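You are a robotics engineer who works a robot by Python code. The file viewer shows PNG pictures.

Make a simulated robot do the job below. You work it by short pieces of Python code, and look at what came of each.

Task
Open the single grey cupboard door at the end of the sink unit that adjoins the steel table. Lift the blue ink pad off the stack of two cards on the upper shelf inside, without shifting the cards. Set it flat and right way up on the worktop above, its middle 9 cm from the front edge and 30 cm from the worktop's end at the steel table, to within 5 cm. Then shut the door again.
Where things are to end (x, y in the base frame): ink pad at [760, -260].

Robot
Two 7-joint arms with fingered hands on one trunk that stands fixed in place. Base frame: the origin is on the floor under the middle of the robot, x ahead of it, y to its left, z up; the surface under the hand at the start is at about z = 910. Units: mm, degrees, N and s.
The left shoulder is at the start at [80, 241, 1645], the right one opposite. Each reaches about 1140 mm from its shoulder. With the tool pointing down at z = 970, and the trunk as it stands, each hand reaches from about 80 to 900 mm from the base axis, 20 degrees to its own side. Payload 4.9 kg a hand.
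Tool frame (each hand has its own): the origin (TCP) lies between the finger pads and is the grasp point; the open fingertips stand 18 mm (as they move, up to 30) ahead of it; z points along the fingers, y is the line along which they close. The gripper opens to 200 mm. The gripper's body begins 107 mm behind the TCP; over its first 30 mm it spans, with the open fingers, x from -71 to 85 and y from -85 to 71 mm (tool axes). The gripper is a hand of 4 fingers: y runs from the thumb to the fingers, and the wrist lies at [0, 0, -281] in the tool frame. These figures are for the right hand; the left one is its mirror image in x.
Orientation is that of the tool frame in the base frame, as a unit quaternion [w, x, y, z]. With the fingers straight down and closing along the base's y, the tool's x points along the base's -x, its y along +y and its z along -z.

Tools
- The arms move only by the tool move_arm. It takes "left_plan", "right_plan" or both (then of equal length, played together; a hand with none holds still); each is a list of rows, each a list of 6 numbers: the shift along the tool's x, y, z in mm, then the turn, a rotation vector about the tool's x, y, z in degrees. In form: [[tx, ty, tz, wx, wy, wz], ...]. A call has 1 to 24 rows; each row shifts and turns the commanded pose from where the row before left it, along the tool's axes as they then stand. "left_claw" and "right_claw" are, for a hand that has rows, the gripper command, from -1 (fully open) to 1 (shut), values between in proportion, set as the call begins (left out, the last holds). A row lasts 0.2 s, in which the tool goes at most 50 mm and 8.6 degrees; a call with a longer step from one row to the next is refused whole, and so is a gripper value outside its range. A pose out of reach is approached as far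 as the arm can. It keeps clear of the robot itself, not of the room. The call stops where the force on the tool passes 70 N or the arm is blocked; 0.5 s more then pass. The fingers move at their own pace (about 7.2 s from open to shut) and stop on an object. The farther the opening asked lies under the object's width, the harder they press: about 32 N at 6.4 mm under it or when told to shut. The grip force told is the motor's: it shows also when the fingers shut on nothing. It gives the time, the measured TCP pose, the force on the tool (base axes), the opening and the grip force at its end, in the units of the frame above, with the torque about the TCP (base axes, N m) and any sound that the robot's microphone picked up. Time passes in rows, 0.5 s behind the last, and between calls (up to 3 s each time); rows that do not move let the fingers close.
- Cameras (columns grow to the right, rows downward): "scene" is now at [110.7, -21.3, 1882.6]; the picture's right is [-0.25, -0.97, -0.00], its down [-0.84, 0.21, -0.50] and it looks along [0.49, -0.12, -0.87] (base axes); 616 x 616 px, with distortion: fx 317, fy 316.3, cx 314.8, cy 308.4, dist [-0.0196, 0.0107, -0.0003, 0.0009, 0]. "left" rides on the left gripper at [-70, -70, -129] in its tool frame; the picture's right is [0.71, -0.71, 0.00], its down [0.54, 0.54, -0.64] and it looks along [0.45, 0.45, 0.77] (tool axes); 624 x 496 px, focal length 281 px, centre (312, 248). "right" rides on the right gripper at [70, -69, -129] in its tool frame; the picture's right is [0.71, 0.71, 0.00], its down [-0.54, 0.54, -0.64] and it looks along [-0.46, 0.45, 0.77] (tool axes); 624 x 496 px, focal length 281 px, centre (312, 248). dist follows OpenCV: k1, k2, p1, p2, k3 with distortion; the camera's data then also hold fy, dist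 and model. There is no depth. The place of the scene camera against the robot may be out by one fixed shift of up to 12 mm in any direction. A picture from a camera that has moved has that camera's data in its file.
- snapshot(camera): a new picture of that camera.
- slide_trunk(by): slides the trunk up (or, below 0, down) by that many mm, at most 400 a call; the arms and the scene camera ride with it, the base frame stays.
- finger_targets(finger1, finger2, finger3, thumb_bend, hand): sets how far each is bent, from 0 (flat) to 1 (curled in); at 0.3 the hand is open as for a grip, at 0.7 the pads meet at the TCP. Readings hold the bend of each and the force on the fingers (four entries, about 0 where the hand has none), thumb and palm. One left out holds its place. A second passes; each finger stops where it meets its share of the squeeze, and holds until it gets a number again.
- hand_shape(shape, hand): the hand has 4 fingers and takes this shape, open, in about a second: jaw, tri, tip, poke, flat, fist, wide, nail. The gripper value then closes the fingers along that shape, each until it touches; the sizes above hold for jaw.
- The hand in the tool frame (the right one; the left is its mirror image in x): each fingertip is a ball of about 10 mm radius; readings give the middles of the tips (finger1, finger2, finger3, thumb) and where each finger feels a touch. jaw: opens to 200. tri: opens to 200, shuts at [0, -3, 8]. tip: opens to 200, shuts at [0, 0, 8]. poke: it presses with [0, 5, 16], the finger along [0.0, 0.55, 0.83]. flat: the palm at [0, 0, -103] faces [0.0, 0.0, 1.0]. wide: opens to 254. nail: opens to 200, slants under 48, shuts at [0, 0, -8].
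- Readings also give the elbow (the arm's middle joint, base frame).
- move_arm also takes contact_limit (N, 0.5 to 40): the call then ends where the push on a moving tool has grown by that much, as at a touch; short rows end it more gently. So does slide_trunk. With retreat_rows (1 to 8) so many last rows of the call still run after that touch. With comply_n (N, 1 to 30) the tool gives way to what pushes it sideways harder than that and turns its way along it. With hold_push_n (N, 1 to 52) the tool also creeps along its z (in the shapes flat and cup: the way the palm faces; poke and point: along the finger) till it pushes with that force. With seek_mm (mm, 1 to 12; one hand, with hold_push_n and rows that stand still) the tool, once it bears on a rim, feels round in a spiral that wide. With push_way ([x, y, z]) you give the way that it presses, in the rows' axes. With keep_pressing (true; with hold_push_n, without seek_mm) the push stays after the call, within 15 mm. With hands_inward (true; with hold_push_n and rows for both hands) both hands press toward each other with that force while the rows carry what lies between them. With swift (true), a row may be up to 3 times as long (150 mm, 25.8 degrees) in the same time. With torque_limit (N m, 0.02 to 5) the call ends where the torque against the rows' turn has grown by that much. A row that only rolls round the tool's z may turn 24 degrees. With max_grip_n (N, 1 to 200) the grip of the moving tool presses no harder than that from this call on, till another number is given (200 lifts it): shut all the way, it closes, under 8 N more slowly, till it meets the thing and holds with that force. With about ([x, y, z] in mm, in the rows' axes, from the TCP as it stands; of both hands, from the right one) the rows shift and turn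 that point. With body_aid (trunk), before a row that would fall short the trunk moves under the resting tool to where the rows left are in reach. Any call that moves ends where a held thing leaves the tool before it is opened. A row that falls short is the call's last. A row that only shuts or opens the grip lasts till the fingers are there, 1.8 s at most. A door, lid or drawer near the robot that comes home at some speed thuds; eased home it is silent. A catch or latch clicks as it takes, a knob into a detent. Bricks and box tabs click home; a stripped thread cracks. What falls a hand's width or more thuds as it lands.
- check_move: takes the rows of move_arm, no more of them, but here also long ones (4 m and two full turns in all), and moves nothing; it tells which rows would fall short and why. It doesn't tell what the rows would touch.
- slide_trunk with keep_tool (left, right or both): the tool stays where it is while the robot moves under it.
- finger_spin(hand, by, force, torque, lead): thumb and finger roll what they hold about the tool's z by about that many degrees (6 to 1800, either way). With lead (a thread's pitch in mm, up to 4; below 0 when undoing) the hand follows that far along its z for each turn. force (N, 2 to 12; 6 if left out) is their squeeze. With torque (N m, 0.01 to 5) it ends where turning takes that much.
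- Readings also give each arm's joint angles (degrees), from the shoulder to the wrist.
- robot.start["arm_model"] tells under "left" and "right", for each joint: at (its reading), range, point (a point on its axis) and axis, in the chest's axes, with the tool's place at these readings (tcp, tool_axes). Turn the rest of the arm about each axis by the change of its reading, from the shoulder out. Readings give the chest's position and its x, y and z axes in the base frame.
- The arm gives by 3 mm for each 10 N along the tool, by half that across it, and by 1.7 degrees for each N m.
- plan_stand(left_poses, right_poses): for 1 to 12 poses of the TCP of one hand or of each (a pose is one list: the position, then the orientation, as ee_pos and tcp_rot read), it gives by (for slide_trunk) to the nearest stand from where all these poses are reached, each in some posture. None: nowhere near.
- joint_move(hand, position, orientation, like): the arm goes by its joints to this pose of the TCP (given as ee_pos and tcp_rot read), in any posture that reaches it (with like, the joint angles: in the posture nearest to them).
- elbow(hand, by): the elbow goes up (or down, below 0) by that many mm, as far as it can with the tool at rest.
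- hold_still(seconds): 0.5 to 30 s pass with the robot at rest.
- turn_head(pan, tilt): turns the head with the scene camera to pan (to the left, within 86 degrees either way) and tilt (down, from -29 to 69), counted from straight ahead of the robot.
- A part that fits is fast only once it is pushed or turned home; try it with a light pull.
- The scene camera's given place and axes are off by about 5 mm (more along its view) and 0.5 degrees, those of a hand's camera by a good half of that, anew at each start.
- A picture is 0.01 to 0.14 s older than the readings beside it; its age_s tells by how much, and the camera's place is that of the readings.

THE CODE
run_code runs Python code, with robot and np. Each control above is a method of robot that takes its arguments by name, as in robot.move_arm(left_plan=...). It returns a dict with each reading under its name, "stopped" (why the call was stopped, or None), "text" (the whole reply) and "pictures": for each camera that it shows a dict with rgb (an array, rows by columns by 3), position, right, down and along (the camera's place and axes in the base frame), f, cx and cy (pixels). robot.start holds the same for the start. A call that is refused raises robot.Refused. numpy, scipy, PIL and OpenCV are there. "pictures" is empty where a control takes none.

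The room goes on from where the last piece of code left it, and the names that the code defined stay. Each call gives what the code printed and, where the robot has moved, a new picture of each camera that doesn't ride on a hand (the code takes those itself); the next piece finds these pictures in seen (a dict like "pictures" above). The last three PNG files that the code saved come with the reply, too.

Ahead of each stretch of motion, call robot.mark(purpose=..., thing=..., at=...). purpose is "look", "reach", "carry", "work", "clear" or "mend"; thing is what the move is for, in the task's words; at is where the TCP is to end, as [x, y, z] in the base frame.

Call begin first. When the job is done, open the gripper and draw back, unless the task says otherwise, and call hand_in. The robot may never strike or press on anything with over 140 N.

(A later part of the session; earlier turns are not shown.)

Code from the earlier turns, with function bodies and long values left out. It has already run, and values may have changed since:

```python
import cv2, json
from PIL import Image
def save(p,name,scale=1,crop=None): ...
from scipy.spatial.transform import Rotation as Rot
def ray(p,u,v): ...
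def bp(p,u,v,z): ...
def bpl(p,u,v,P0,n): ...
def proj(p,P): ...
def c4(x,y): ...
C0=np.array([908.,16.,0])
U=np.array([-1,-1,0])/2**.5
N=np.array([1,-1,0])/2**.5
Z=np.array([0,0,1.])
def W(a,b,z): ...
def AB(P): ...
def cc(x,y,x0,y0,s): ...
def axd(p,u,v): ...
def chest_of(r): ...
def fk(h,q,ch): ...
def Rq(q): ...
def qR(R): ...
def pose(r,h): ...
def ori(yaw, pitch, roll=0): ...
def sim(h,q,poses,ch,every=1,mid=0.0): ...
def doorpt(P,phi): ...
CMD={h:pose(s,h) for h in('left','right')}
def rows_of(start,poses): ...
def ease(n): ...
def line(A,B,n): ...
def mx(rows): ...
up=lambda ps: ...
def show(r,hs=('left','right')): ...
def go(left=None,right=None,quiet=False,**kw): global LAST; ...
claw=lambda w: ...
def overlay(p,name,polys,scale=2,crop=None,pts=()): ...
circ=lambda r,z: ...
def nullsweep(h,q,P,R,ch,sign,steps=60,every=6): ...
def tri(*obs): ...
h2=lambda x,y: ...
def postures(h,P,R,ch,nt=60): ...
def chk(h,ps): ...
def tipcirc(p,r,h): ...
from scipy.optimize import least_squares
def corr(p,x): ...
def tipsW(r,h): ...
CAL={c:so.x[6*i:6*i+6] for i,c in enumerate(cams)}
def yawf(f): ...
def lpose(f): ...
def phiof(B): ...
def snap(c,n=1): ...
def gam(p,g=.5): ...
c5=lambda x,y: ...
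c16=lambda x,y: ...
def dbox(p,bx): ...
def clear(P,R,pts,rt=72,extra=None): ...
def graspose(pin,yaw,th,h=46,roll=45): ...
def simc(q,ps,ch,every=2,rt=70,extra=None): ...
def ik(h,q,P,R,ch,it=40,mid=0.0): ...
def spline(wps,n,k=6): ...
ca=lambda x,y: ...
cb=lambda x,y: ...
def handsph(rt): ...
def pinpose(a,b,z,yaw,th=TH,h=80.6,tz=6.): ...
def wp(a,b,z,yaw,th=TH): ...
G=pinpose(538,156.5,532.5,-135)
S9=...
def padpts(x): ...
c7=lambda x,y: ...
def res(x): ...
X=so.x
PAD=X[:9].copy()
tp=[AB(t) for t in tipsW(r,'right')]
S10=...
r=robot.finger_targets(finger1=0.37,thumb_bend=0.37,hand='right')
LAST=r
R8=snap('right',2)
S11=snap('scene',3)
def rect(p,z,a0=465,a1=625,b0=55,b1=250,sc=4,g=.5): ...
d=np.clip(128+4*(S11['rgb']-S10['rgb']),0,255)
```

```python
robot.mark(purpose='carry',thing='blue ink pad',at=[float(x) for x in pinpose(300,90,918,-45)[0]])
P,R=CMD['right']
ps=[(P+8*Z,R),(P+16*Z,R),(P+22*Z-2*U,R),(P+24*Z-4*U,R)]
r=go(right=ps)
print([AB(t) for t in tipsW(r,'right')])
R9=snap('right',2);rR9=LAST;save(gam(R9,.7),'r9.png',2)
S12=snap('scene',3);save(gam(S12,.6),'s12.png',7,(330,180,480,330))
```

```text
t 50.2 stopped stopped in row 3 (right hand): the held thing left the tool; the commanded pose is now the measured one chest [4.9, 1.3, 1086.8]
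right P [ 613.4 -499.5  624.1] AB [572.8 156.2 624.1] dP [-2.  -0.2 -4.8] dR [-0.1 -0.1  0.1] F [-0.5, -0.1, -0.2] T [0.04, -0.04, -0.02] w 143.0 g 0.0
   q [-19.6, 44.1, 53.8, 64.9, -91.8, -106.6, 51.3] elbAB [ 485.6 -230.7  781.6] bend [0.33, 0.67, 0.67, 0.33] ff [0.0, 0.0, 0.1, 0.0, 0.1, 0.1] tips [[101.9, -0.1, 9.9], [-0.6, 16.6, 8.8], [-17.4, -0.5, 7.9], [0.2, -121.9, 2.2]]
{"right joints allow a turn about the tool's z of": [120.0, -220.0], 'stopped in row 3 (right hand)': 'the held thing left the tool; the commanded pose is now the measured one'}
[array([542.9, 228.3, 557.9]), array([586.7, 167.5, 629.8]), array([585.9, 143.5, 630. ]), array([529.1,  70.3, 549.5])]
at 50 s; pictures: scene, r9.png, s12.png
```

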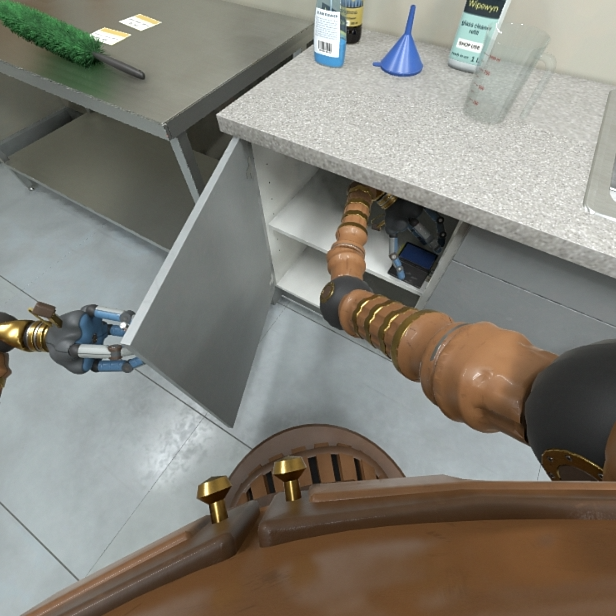

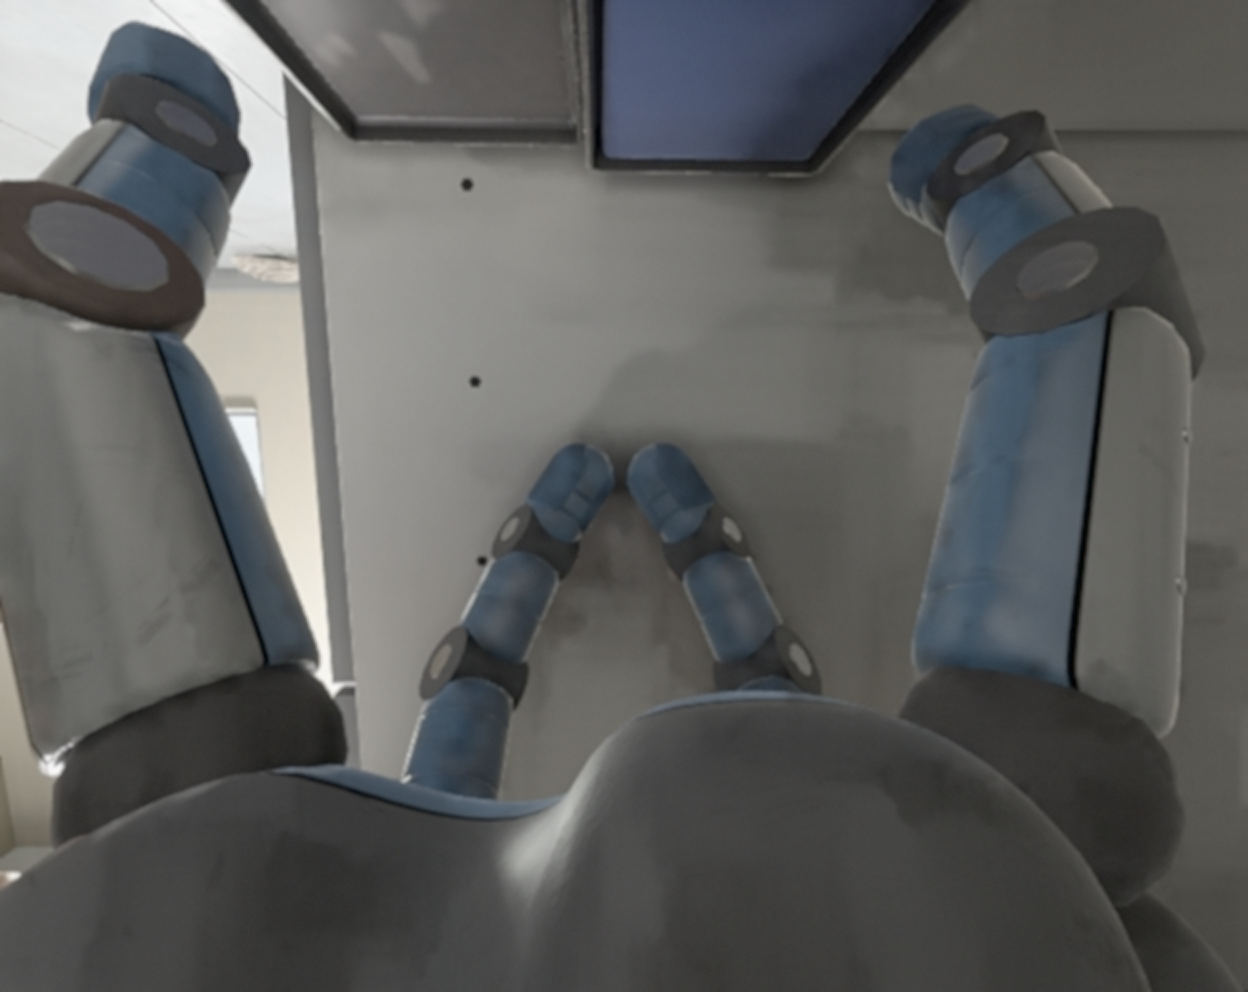

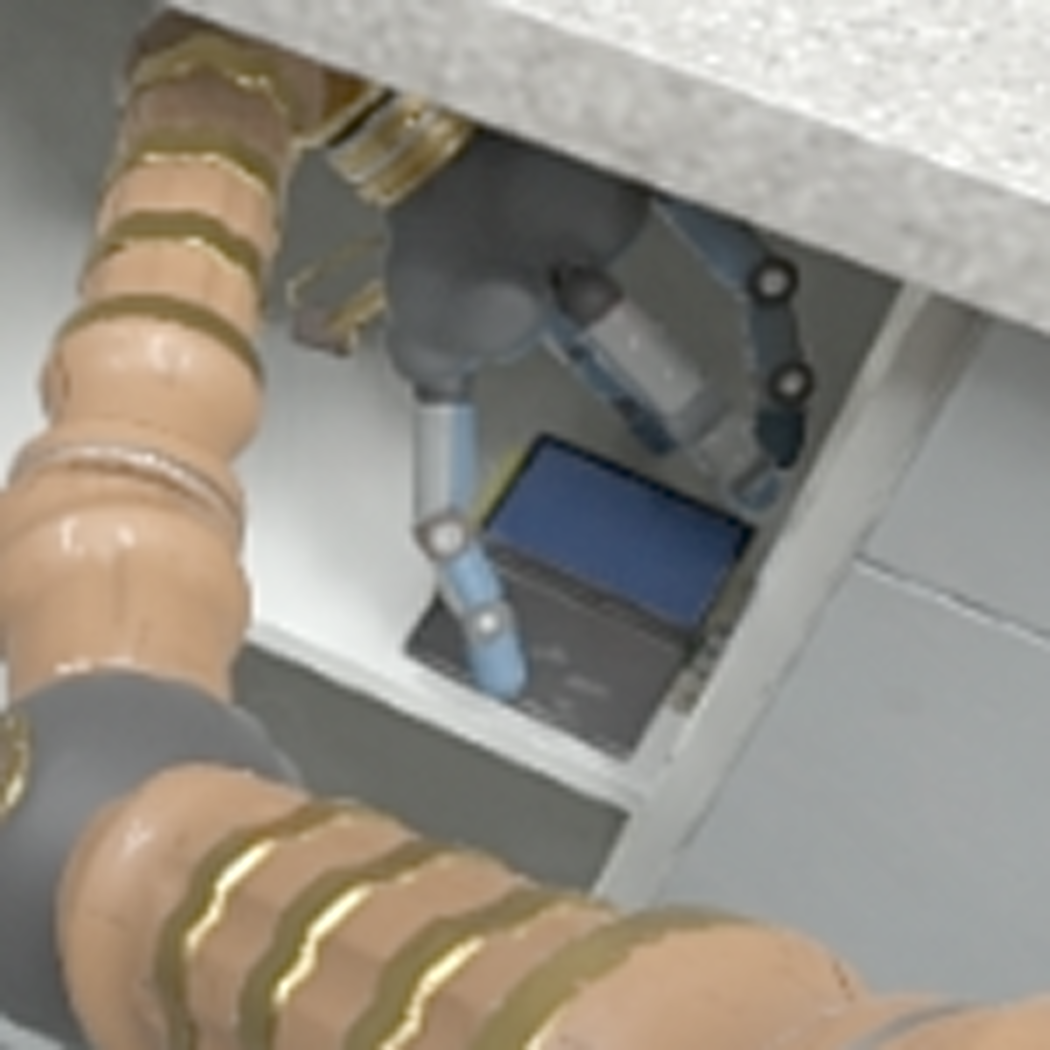

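```python
CMD['right']=(pose(LAST,'right')[0],CMD['right'][1])
robot.mark(purpose='mend',thing='blue ink pad (grip anew)',at=[float(x) for x in G[0]])
r=robot.hold_still(seconds=1.5);LAST=r;show(r,['right'])
R10=snap('right',2);rR10=LAST;save(gam(R10,.7),'r10.png',2)
Image.fromarray(np.hstack([rect(S9,521),rect(S12,521)])).save('cmp.png')
```

```text
t 51.8 stopped None chest [4.9, 1.2, 1086.8]
right P [ 613.4 -499.5  624. ] AB [572.8 156.2 624. ] dP [ 0.   0.  -0.1] dR [-0.1  0.1  0.1] F [-0.4, -0.6, -0.1] T [-0.01, -0.01, -0.01] w 142.6 g 0.1
   q [-19.6, 44.1, 53.8, 64.8, -91.8, -106.6, 51.4] elbAB [ 485.6 -230.7  781.6] bend [0.33, 0.67, 0.67, 0.33] ff [0.0, 0.0, 0.0, 0.0, 0.1, 0.0] tips [[100.9, -0.7, 10.3], [-0.6, 16.6, 8.8], [-17.4, -0.5, 7.9], [0.2, -121.9, 2.2]]
{'left_mean force': [0.09, -0.02, 0.13], 'left_touch': [None, None, None, [-5.8, -21.4, -17.5]], 'right_mean force': [-0.21, 0.02, -0.04]}
at 52 s; pictures: scene, r10.png, cmp.png
```

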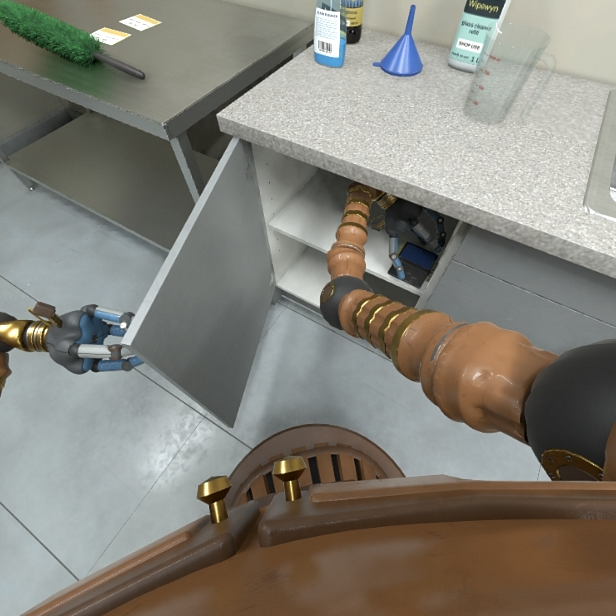

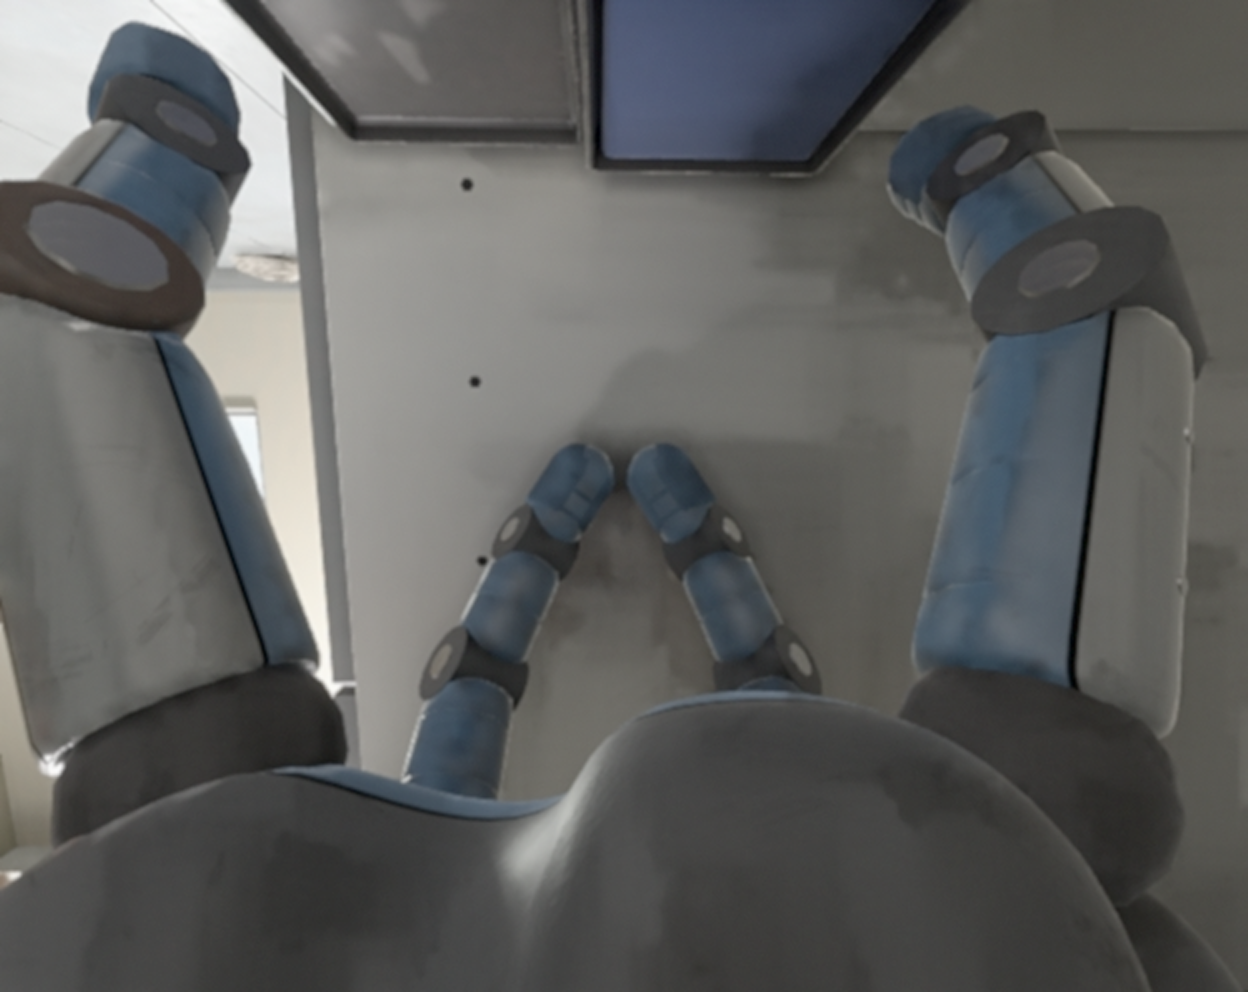

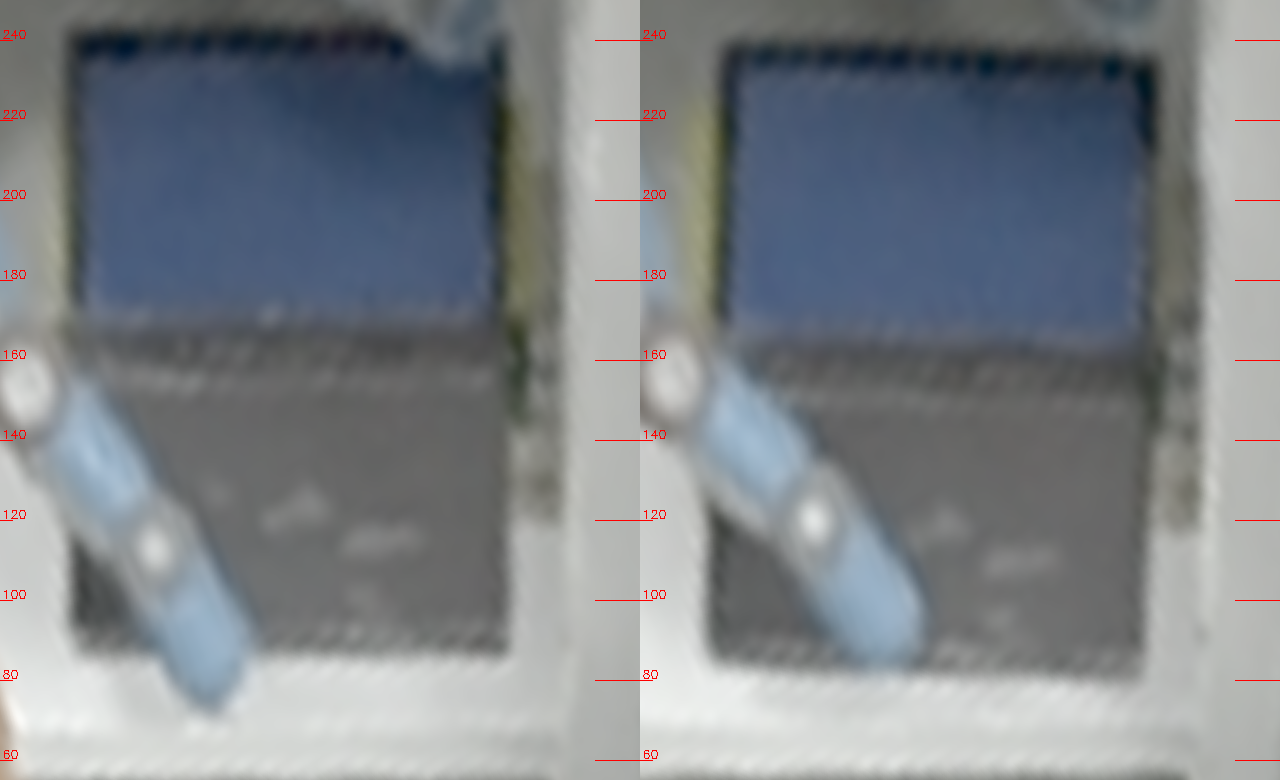

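```python
Pm,Rm=pose(rR10,'right')
def jt(pt,ax,off): return Rm.T@(bpl(R10,*h2(*pt),Pm+off*Rm[:,ax],Rm[:,ax])-Pm)
for nm,p1,p2,tip in[('jaw.46',(188,272),(383,264),(69.8,8)),('jaw.3',(175,265),(222,137),(110,8)),('R5',(135,252),(255,162),(108.7,6.5)),('R6',(137,255),(180,112),(125.8,.6)),('R7',(158,262),(177,110),(126.7,1.2)),('R8',(78,240),(172,117),(123.3,1)),('R10',(97,243),(186,121),(121.9,2.2))]:
    A_=jt(p1,0,12.5);B_=jt(p2,0,10.5);pts=np.array([[-A_[1],A_[2]],[-B_[1],B_[2]],tip]);d=np.diff(pts,axis=0)
    print('thumb',nm,pts.ravel(),np.linalg.norm(d,axis=1),np.degrees(np.arctan2(d[:,0],d[:,1])))
for nm,p1,p2,tip in[('jaw.46',(1028,280),(885,228),(69,8)),('jaw.3',(1064,268),(1010,138),(109,8)),('R5',(1107,257),(1018,139),(106,5)),('R6',(1095,258),(1055,117),(118,4.5)),('R7',(1115,253),(1062,112),(117.6,4.1)),('R8',(1073,268),(1003,147),(105,8.3)),('R10',(1057,268),(982,153),(101,10))]:
    A_=jt(p1,1,-11.5);B_=jt(p2,1,-10);pts=np.array([[A_[0],A_[2]],[B_[0],B_[2]],tip]);d=np.diff(pts,axis=0)
    print('f1',nm,pts.ravel(),np.linalg.norm(d,axis=1),np.degrees(np.arctan2(d[:,0],d[:,1])))
show(LAST,['left'])
L7=snap('left');save(L7,'l7.png',2)
Image.fromarray(np.hstack([cv2.resize(gam(p,.6)['rgb'][225:295,378:412].astype(np.uint8),None,fx=11,fy=11,interpolation=cv2.INTER_CUBIC) for p in(S9,S10,S11,S12)])).save('th.png')
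```

```text
thumb jaw.46 [ 87.5 -58.9  73.4 -20.1  69.8   8. ] [41.3 28.3] [-20.   -7.2]
thumb jaw.3 [ 88.9 -59.2 102.6 -21.  110.    8. ] [40.6 29.9] [19.8 14.3]
thumb R5 [ 92.  -61.5  97.4 -20.6 108.7   6.5] [41.3 29.3] [ 7.5 22.7]
thumb R6 [ 91.6 -61.7 107.8 -23.4 125.8   0.6] [41.6 30. ] [22.9 36.9]
thumb R7 [ 90.  -60.6 108.2 -23.5 126.7   1.2] [41.3 30.9] [26.1 36.9]
thumb R8 [ 95.4 -65.3 107.3 -26.3 123.3   1. ] [40.8 31.6] [17.  30.4]
thumb R10 [ 94.4 -63.9 106.3 -24.5 121.9   2.2] [41.2 30.9] [16.8 30.3]
f1 jaw.46 [ 86.9 -57.9  82.  -16.9  69.    8. ] [41.3 28.1] [ -6.8 -27.6]
f1 jaw.3 [ 90.  -60.1 103.3 -20.7 109.    8. ] [41.6 29.2] [18.6 11.3]
f1 R5 [ 93.1 -62.9 103.5 -22.8 106.    5. ] [41.5 27.9] [14.5  5.1]
f1 R6 [ 92.5 -61.8 108.1 -24.9 118.    4.5] [40.1 31. ] [22.9 18.7]
f1 R7 [ 93.8 -63.1 109.  -25.  117.6   4.1] [41.  30.3] [21.7 16.4]
f1 R8 [ 90.5 -61.1 101.7 -21.6 105.    8.3] [41.  30.1] [15.8  6.4]
f1 R10 [ 89.7 -59.3  99.7 -18.4 101.   10. ] [42.1 28.4] [13.8  2.6]
t 51.8 stopped None chest [4.9, 1.2, 1086.8]
left P [432.1 224.5 743.8] AB [ 189.1 -483.9  743.8] dP [ 0.7  4.1 -1.2] dR [-0.2 -0.1  0. ] F [-1.2, 0.3, 0.4] T [0.02, 0.0, 0.03] w 1.6 g 0.1
   q [-82.8, -40.9, 84.6, 109.4, 122.7, -95.8, 55.0] elbAB [ 214.5 -947.2  747.1] bend [0.69, 0.68, 0.69, 0.68] ff [0.1, 0.0, 0.0, 0.0, 0.3, 0.0] tips [[-8.6, 0.2, 10.1], [3.5, 11.7, 9.6], [10.8, -1.8, 10.2], [0.5, -15.7, 8.7]]
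{'left_mean force': [0.09, -0.02, 0.13], 'left_touch': [None, None, None, [-5.8, -21.4, -17.5]], 'right_mean force': [-0.21, 0.02, -0.04]}
at 52 s; pictures: l7.png, th.png
```

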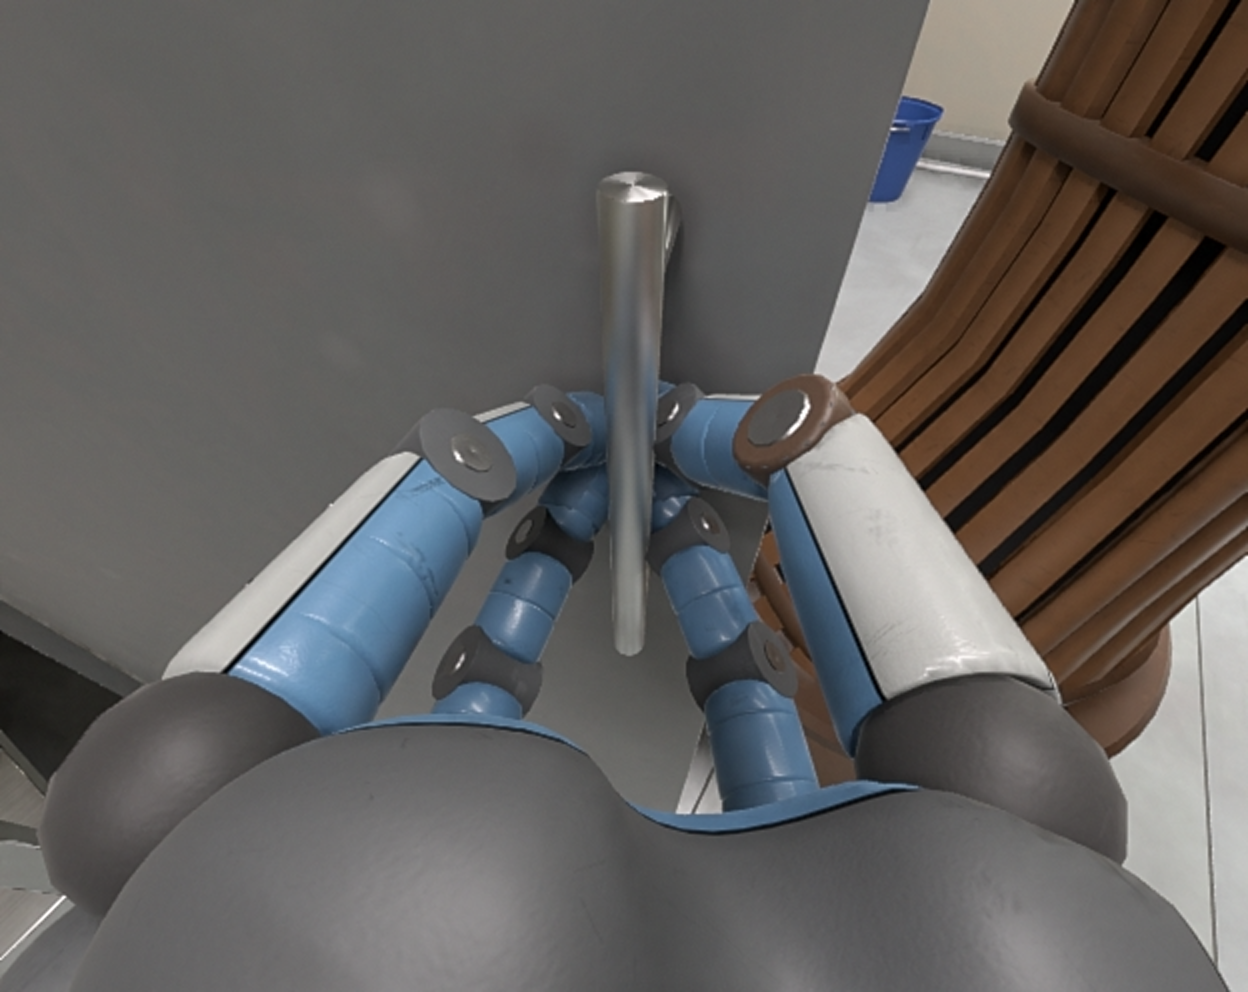

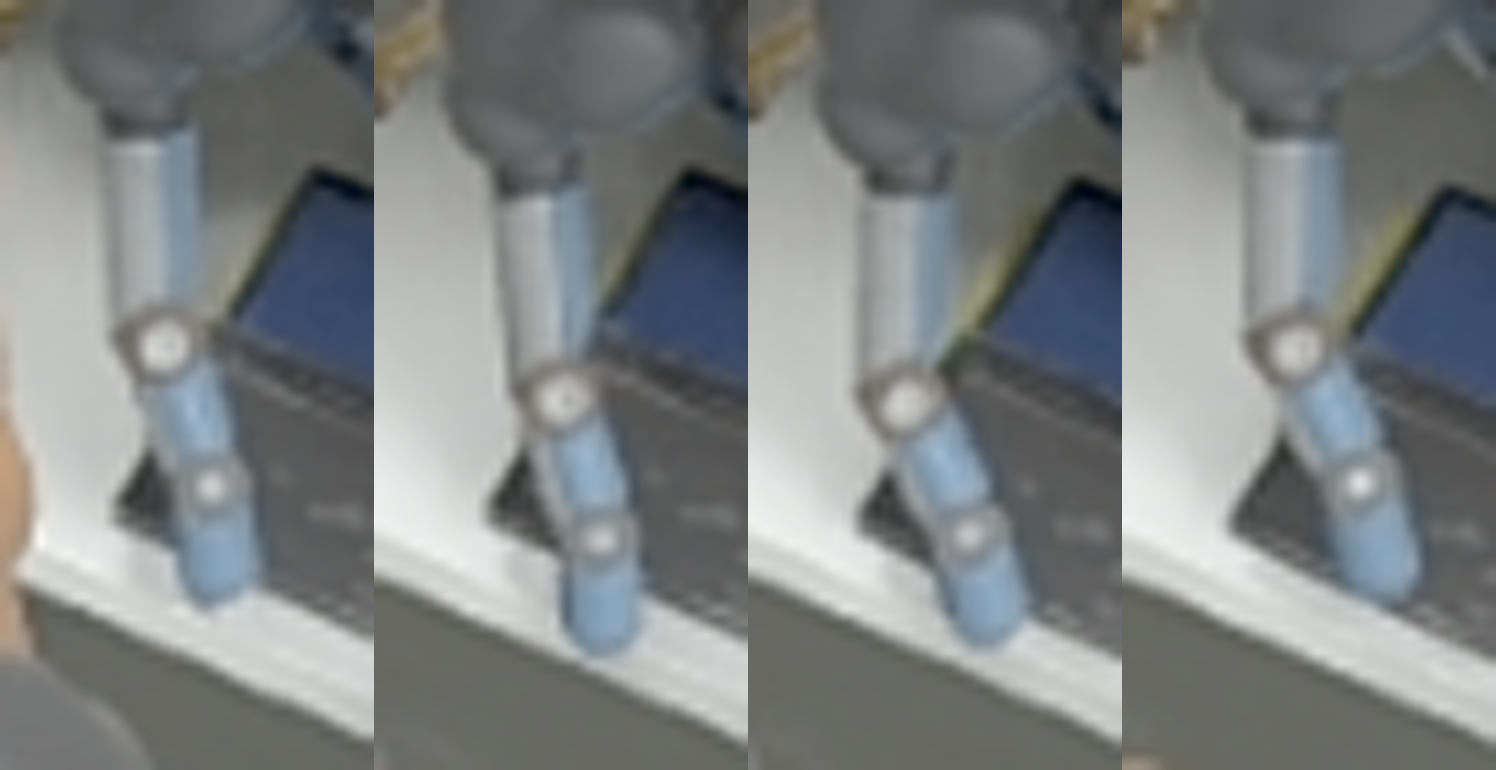

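```python
def fitpad(ob,lines_,x0=PAD):
    def res(x):
        Pp=padpts(np.r_[x,x0[4:]]);o=[(x[2]-x0[2])/1.5]
        for p,k,u in ob: o+=list(proj(p,Pp[k])-np.array(u))
        for p,k1,k2,u in lines_:
            A_,B_=proj(p,Pp[k1]),proj(p,Pp[k2]);d=(B_-A_)/np.linalg.norm(B_-A_);v=np.array(u)-A_;o.append(d[0]*v[1]-d[1]*v[0])
        return o
    so=least_squares(res,x0[:4]);return np.r_[so.x,x0[4:]],so.cost
PAD2,c=fitpad([(R10,'frt',h2(591,171)),(R10,'brt',h2(813,175)),(R10,'lfr',h2(351,140)),(S12,'blt',c7(541,431)),(S12,'lflb',c7(402,652)),(S12,'lfrb',c7(627,760)),(S12,'brt',c7(757,530))],[(R10,'blt','brt',h2(972,2)),(R10,'lfl','lfr',h2(221,2))])
print(PAD2,c)
r=robot.finger_targets(finger1=0.22,thumb_bend=0.30,hand='right');LAST=r;show(r,['right'])
print([AB(t) for t in tipsW(r,'right')])
R11=snap('right',2);save(gam(R11,.7),'r11.png',2)
```

```text
[540.4 148.8 524.9  -1.9 106.9  70.   69.8  15.3   7.8] 3.7803830116967956
t 53.1 stopped None chest [4.8, 1.3, 1086.8]
right P [ 613.4 -499.5  624. ] AB [572.8 156.2 624. ] dP [ 0.   0.  -0.1] dR [-0.1  0.1  0.1] F [-0.2, 0.3, -0.3] T [-0.02, -0.01, -0.01] w 155.0 g 0.0
   q [-19.6, 44.1, 53.8, 64.8, -91.8, -106.6, 51.4] elbAB [ 485.6 -230.7  781.6] bend [0.22, 0.67, 0.67, 0.3] ff [0.1, 0.1, 0.1, 0.0, 0.0, 0.0] tips [[122.8, 0.2, 1.4], [-0.6, 16.6, 8.8], [-17.4, -0.5, 7.9], [0.8, -118.4, 5.7]]
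{'left_mean force': [-0.97, 0.43, 0.47], 'left_touch': [None, None, None, [-5.9, -20.2, -18.5]], 'right_mean force': [0.1, 0.1, -0.3]}
[array([528. , 243.1, 549.7]), array([586.7, 167.5, 629.7]), array([585.9, 143.6, 630. ]), array([533.4,  73. , 549.4])]
at 53 s; pictures: scene, r11.png
```

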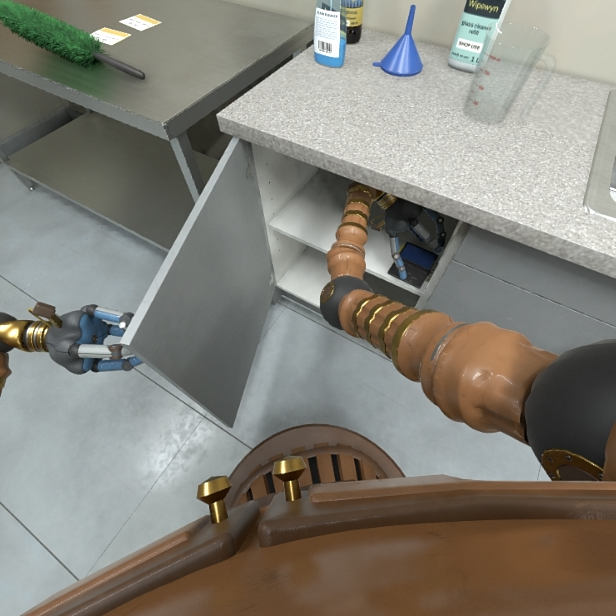

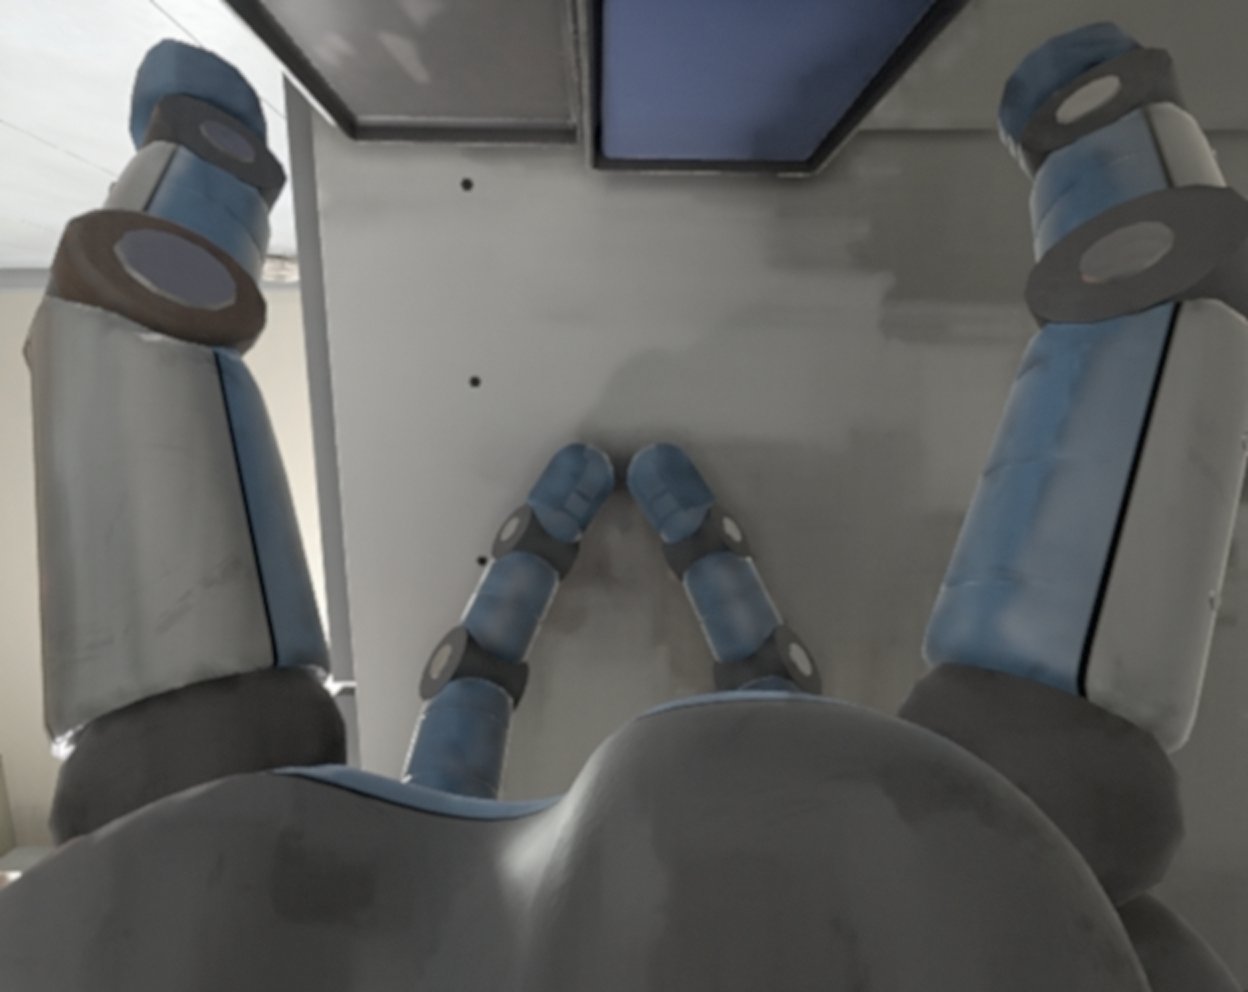

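```python
r=robot.finger_targets(finger1=0.185,thumb_bend=0.37,hand='right');LAST=r;show(r,['right'])
r=robot.hold_still(seconds=0.6);LAST=r;show(r,['right'])
print([AB(t) for t in tipsW(r,'right')])
R12=snap('right',2);rR12=r;p=dict(R12);p['rgb']=gam(R12,.7)['rgb'];Pp=padpts(PAD2)
overlay(p,'r12.png',[([Pp[k] for k in('blt','brt','frt','flt')],(0,255,0)),([Pp[k] for k in('lfl','lfr','lbr')],(0,255,0))]+tipcirc(p,r,'right'))
```

```text
t 54.4 stopped None chest [4.8, 1.3, 1086.8]
right P [ 613.4 -499.5  624. ] AB [572.8 156.2 624. ] dP [ 0.   0.  -0.1] dR [-0.1  0.1  0.1] F [-0.4, -0.1, 0.7] T [0.01, -0.02, 0.04] w 149.1 g 0.1
   q [-19.6, 44.1, 53.8, 64.8, -91.8, -106.6, 51.4] elbAB [ 485.6 -230.7  781.6] bend [0.18, 0.67, 0.67, 0.36] ff [0.0, 0.0, 0.0, 0.0, 0.0, 0.1] tips [[127.5, 0.0, -1.7], [-0.6, 16.6, 8.8], [-17.4, -0.5, 7.9], [0.4, -101.9, 8.2]]
{'left_mean force': [-0.68, 0.88, 0.21], 'left_touch': [None, None, None, [-6.6, -19.9, -17.7]], 'right_mean force': [0.1, 0.06, -0.18]}
t 55.0 stopped None chest [4.8, 1.3, 1086.8]
right P [ 613.4 -499.5  624. ] AB [572.8 156.2 624. ] dP [ 0.   0.  -0.1] dR [-0.1  0.1  0.1] F [-0.4, 0.1, -0.1] T [-0.04, -0.02, 0.0] w 145.1 g 0.1
   q [-19.6, 44.1, 53.8, 64.8, -91.8, -106.6, 51.4] elbAB [ 485.6 -230.7  781.6] bend [0.18, 0.67, 0.67, 0.38] ff [0.0, 0.1, 0.0, 0.1, 0.0, 0.1] tips [[127.5, 0.0, -1.7], [-0.6, 16.6, 8.8], [-17.4, -0.5, 7.9], [0.0, -95.5, 8.1]]
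{'left_mean force': [-0.88, 0.86, -0.1], 'left_touch': [None, None, None, [-5.7, -20.3, -18.0]], 'right_mean force': [-0.2, -0.07, -0.02]}
[array([523.6, 246.3, 548.4]), array([586.7, 167.5, 629.7]), array([585.9, 143.6, 630. ]), array([544.2,  88.6, 562.4])]
right [127.5, 0.0, -1.7] [1112.5   56.6]
right [-0.6, 16.6, 8.8] [654.5 469.5]
right [-17.4, -0.5, 7.9] [577.6 470.7]
right [0.0, -95.5, 8.1] [309.2 182.9]
at 55 s; pictures: scene, r12.png
```

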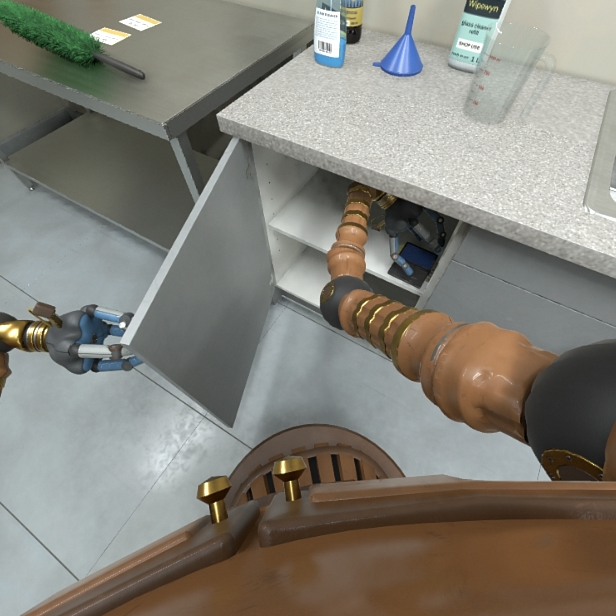

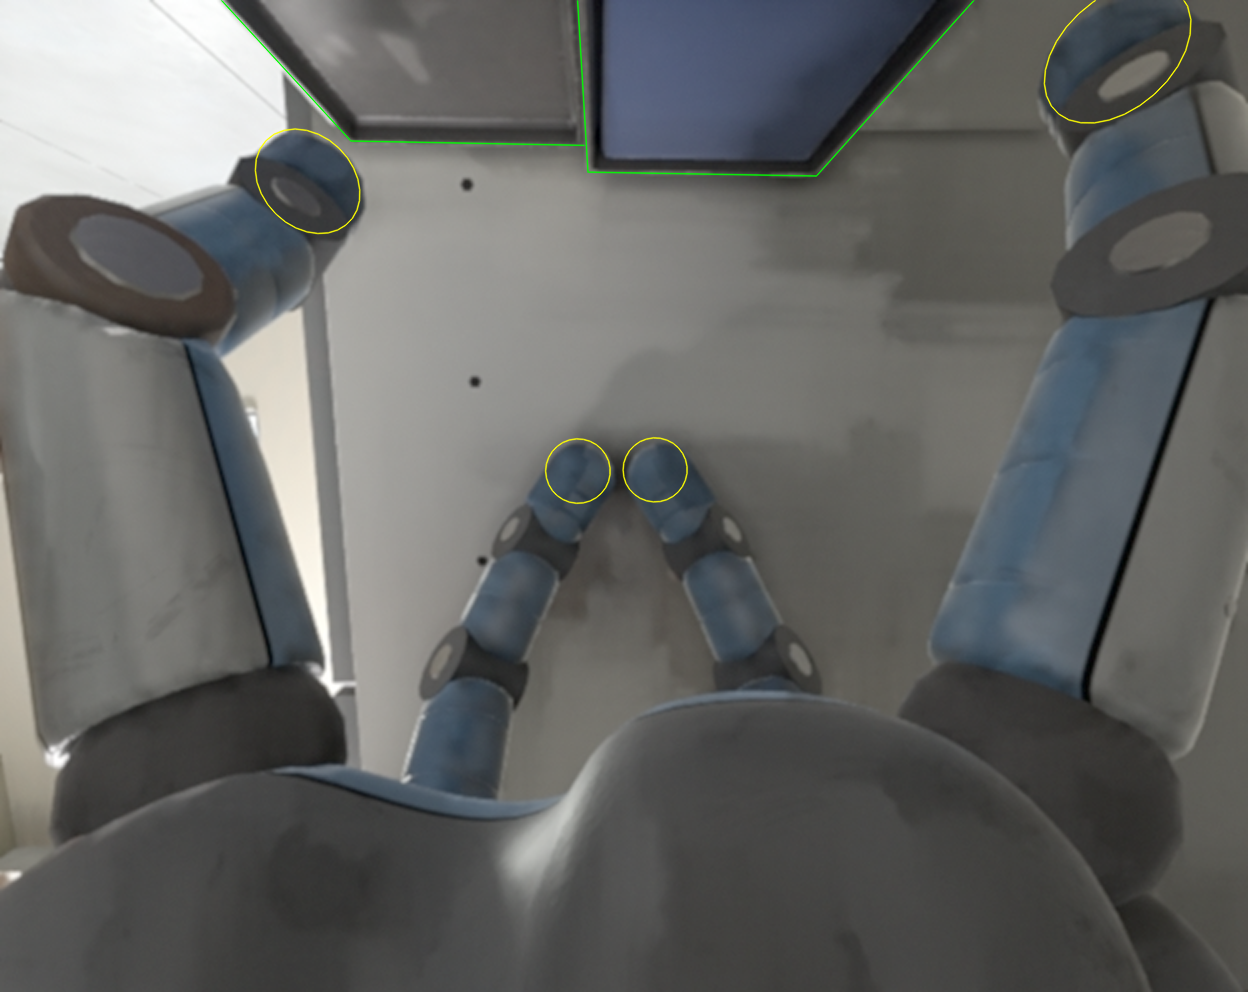

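```python
r=robot.finger_targets(finger1=0.15,thumb_bend=0.32,hand='right');LAST=r;show(r,['right'])
print([AB(t) for t in tipsW(r,'right')])
R12=snap('right',2);rR12=r;p=dict(R12);p['rgb']=gam(R12,.7)['rgb'];Pp=padpts(PAD2)
overlay(p,'r12.png',[([Pp[k] for k in('blt','brt','frt','flt')],(0,255,0)),([Pp[k] for k in('lfl','lfr','lbr')],(0,255,0))]+tipcirc(p,r,'right'))
```

```text
t 56.2 stopped None chest [4.8, 1.3, 1086.8]
right P [ 613.4 -499.5  624. ] AB [572.8 156.2 624. ] dP [ 0.   0.  -0.1] dR [-0.1  0.1  0.1] F [-0.1, 0.1, 0.0] T [-0.03, 0.01, 0.02] w 155.1 g 0.1
   q [-19.6, 44.1, 53.8, 64.8, -91.8, -106.6, 51.4] elbAB [ 485.6 -230.7  781.6] bend [0.15, 0.67, 0.67, 0.34] ff [0.1, 0.0, 0.0, 0.1, 0.1, 0.0] tips [[133.2, -0.7, -4.9], [-0.6, 16.6, 8.8], [-17.4, -0.5, 7.9], [-0.1, -106.6, 8.0]]
{'left_mean force': [-0.95, 0.7, 0.33], 'left_touch': [None, None, None, [-5.6, -20.3, -18.4]], 'right_mean force': [-0.02, 0.08, -0.17]}
[array([518.4, 249.8, 546.2]), array([586.7, 167.5, 629.7]), array([585.9, 143.6, 630. ]), array([540. ,  80.7, 555.8])]
right [133.2, -0.7, -4.9] [1160.2   24.2]
right [-0.6, 16.6, 8.8] [654.4 469.5]
right [-17.4, -0.5, 7.9] [577.5 470.7]
right [-0.1, -106.6, 8.0] [257.9 141.3]
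at 56 s; pictures: scene, r12.png
```

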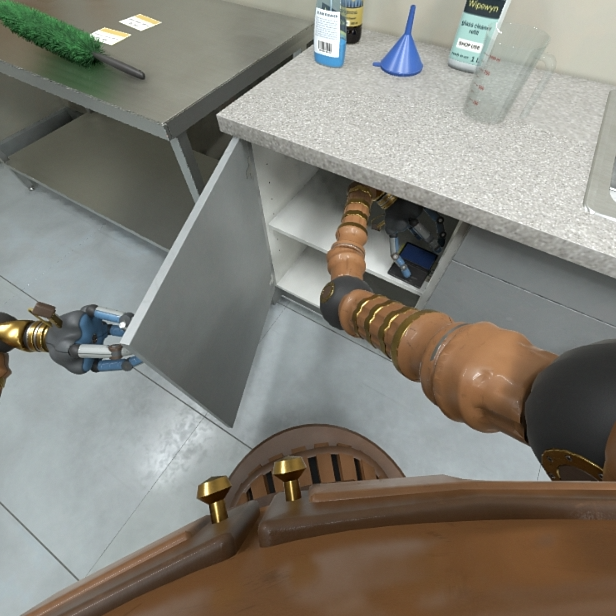

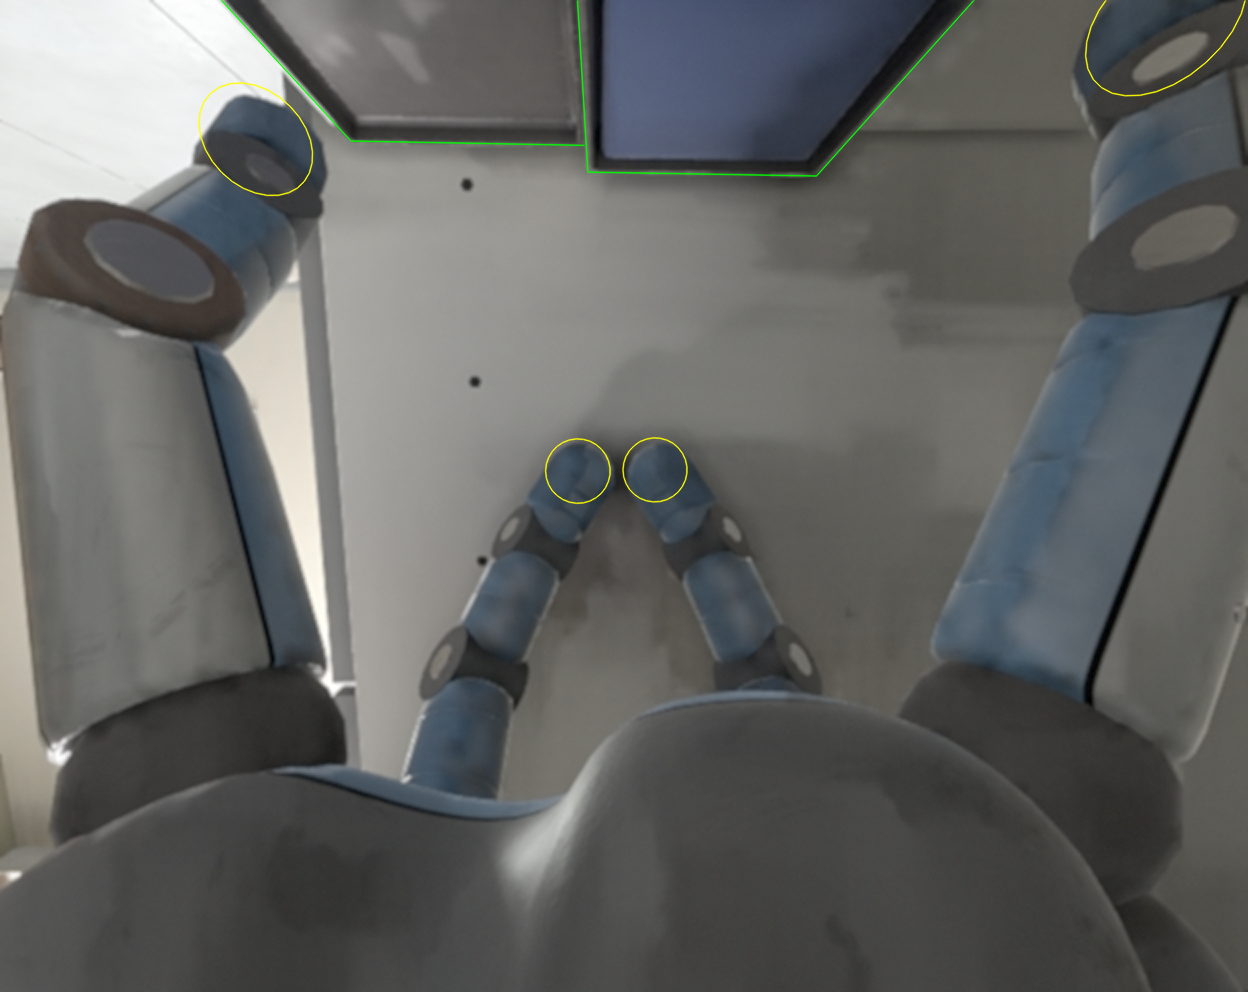

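```python
Rm=CMD['right'][1]
th=np.array([0,-111,7.]);f1=np.array([120,0,3.5])
v=Rm@(f1-th);w=3*U+163*N+4.8*Z;ax=np.cross(v,w);ang=np.arcsin(np.linalg.norm(ax)/np.linalg.norm(v)/np.linalg.norm(w))
RG=Rot.from_rotvec(ax/np.linalg.norm(ax)*ang).as_matrix()@Rm
PG=W(536.5,67.5,530.8)-RG@th
print(np.degrees(ang),AB(PG),[AB(PG+RG@np.array(t)) for t in([133,0,-5],f1,[0,17,8.5],[-17,0,8.5])])
ps=line(CMD['right'],(PG+14*Z-2*U,RG),4)
t=chk('right',ps+[(PG,RG)]);print(t)
q=simc(LAST['right_joint angles'],ps+[(PG,RG)],chest_of(LAST),2,[133,17,17,111])
if t.startswith('every'):
    r=go(right=ps,max_grip_n=30)
    print([AB(t) for t in tipsW(r,'right')])
    R13=snap('right',2);p=dict(R13);p['rgb']=gam(R13,.7)['rgb']
    overlay(p,'r13.png',[([Pp[k] for k in('blt','brt','frt','flt')],(0,255,0)),([Pp[k] for k in('lfl','lfr','lbr')],(0,255,0))]+tipcirc(p,r,'right'))
```

```text
4.394433072979794 [576.5 140.1 604.9] [array([528. , 240.9, 532.8]), array([539.5, 230.9, 535.6]), array([590.8, 151.1, 611.2]), array([589.4, 127.1, 609.9])]
every row is in reach
0 [ -19.   45.   54.   63.  -92. -107.   53.] 0.00 tcp [573. 154. 623.] elb [ 484. -232.  786.] {'hand': ('rwall', 10), 'wrist': ('rail', 29), 'fore': ('rail', 28), 'upper': ('col', 128)}
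2 [ -20.   44.   54.   64.  -91. -108.   56.] 0.00 tcp [574. 143. 620.] elb [ 485. -239.  781.] {'hand': ('rwall', 9), 'wrist': ('rail', 32), 'fore': ('rail', 32), 'upper': ('col', 128)}
4 [ -20.   43.   55.   63.  -91. -107.   58.] 0.00 tcp [577. 140. 605.] elb [ 488. -240.  778.] {'hand': ('shelf', 0), 'wrist': ('rail', 47), 'fore': ('rail', 44), 'upper': ('col', 128)}
t 57.4 stopped None chest [4.8, 1.3, 1086.8]
right P [ 601.1 -491.6  619.5] AB [575.9 141.9 619.5] dP [ 0.3 -2.3  0.6] dR [-0.1  0.   0.2] F [-0.6, 0.1, -0.2] T [0.0, -0.01, -0.03] w 157.7 g 0.1
   q [-22.5, 44.5, 58.6, 66.5, -94.1, -106.0, 55.3] elbAB [ 478.1 -244.2  782.1] bend [0.15, 0.67, 0.67, 0.33] ff [0.1, 0.1, 0.0, 0.0, 0.0, 0.1] tips [[133.2, -0.7, -4.9], [-0.6, 16.6, 8.8], [-17.4, -0.5, 7.9], [0.8, -110.3, 6.7]]
{'left_touch': [None, None, [21.2, 5.8, -13.0], [-6.5, -19.7, -18.4]], "right joints allow a turn about the tool's z of": [110.0, -230.0]}
[array([526.9, 242.3, 546.8]), array([590.4, 152.2, 625.7]), array([588.3, 128.3, 624.8]), array([536.1,  70.3, 545.4])]
right [133.2, -0.7, -4.9] [1159.8   29.1]
right [-0.6, 16.6, 8.8] [657.  467.3]
right [-17.4, -0.5, 7.9] [580.7 468.2]
right [0.8, -110.3, 6.7] [248.4 122.9]
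at 57 s; pictures: scene, r13.png
```

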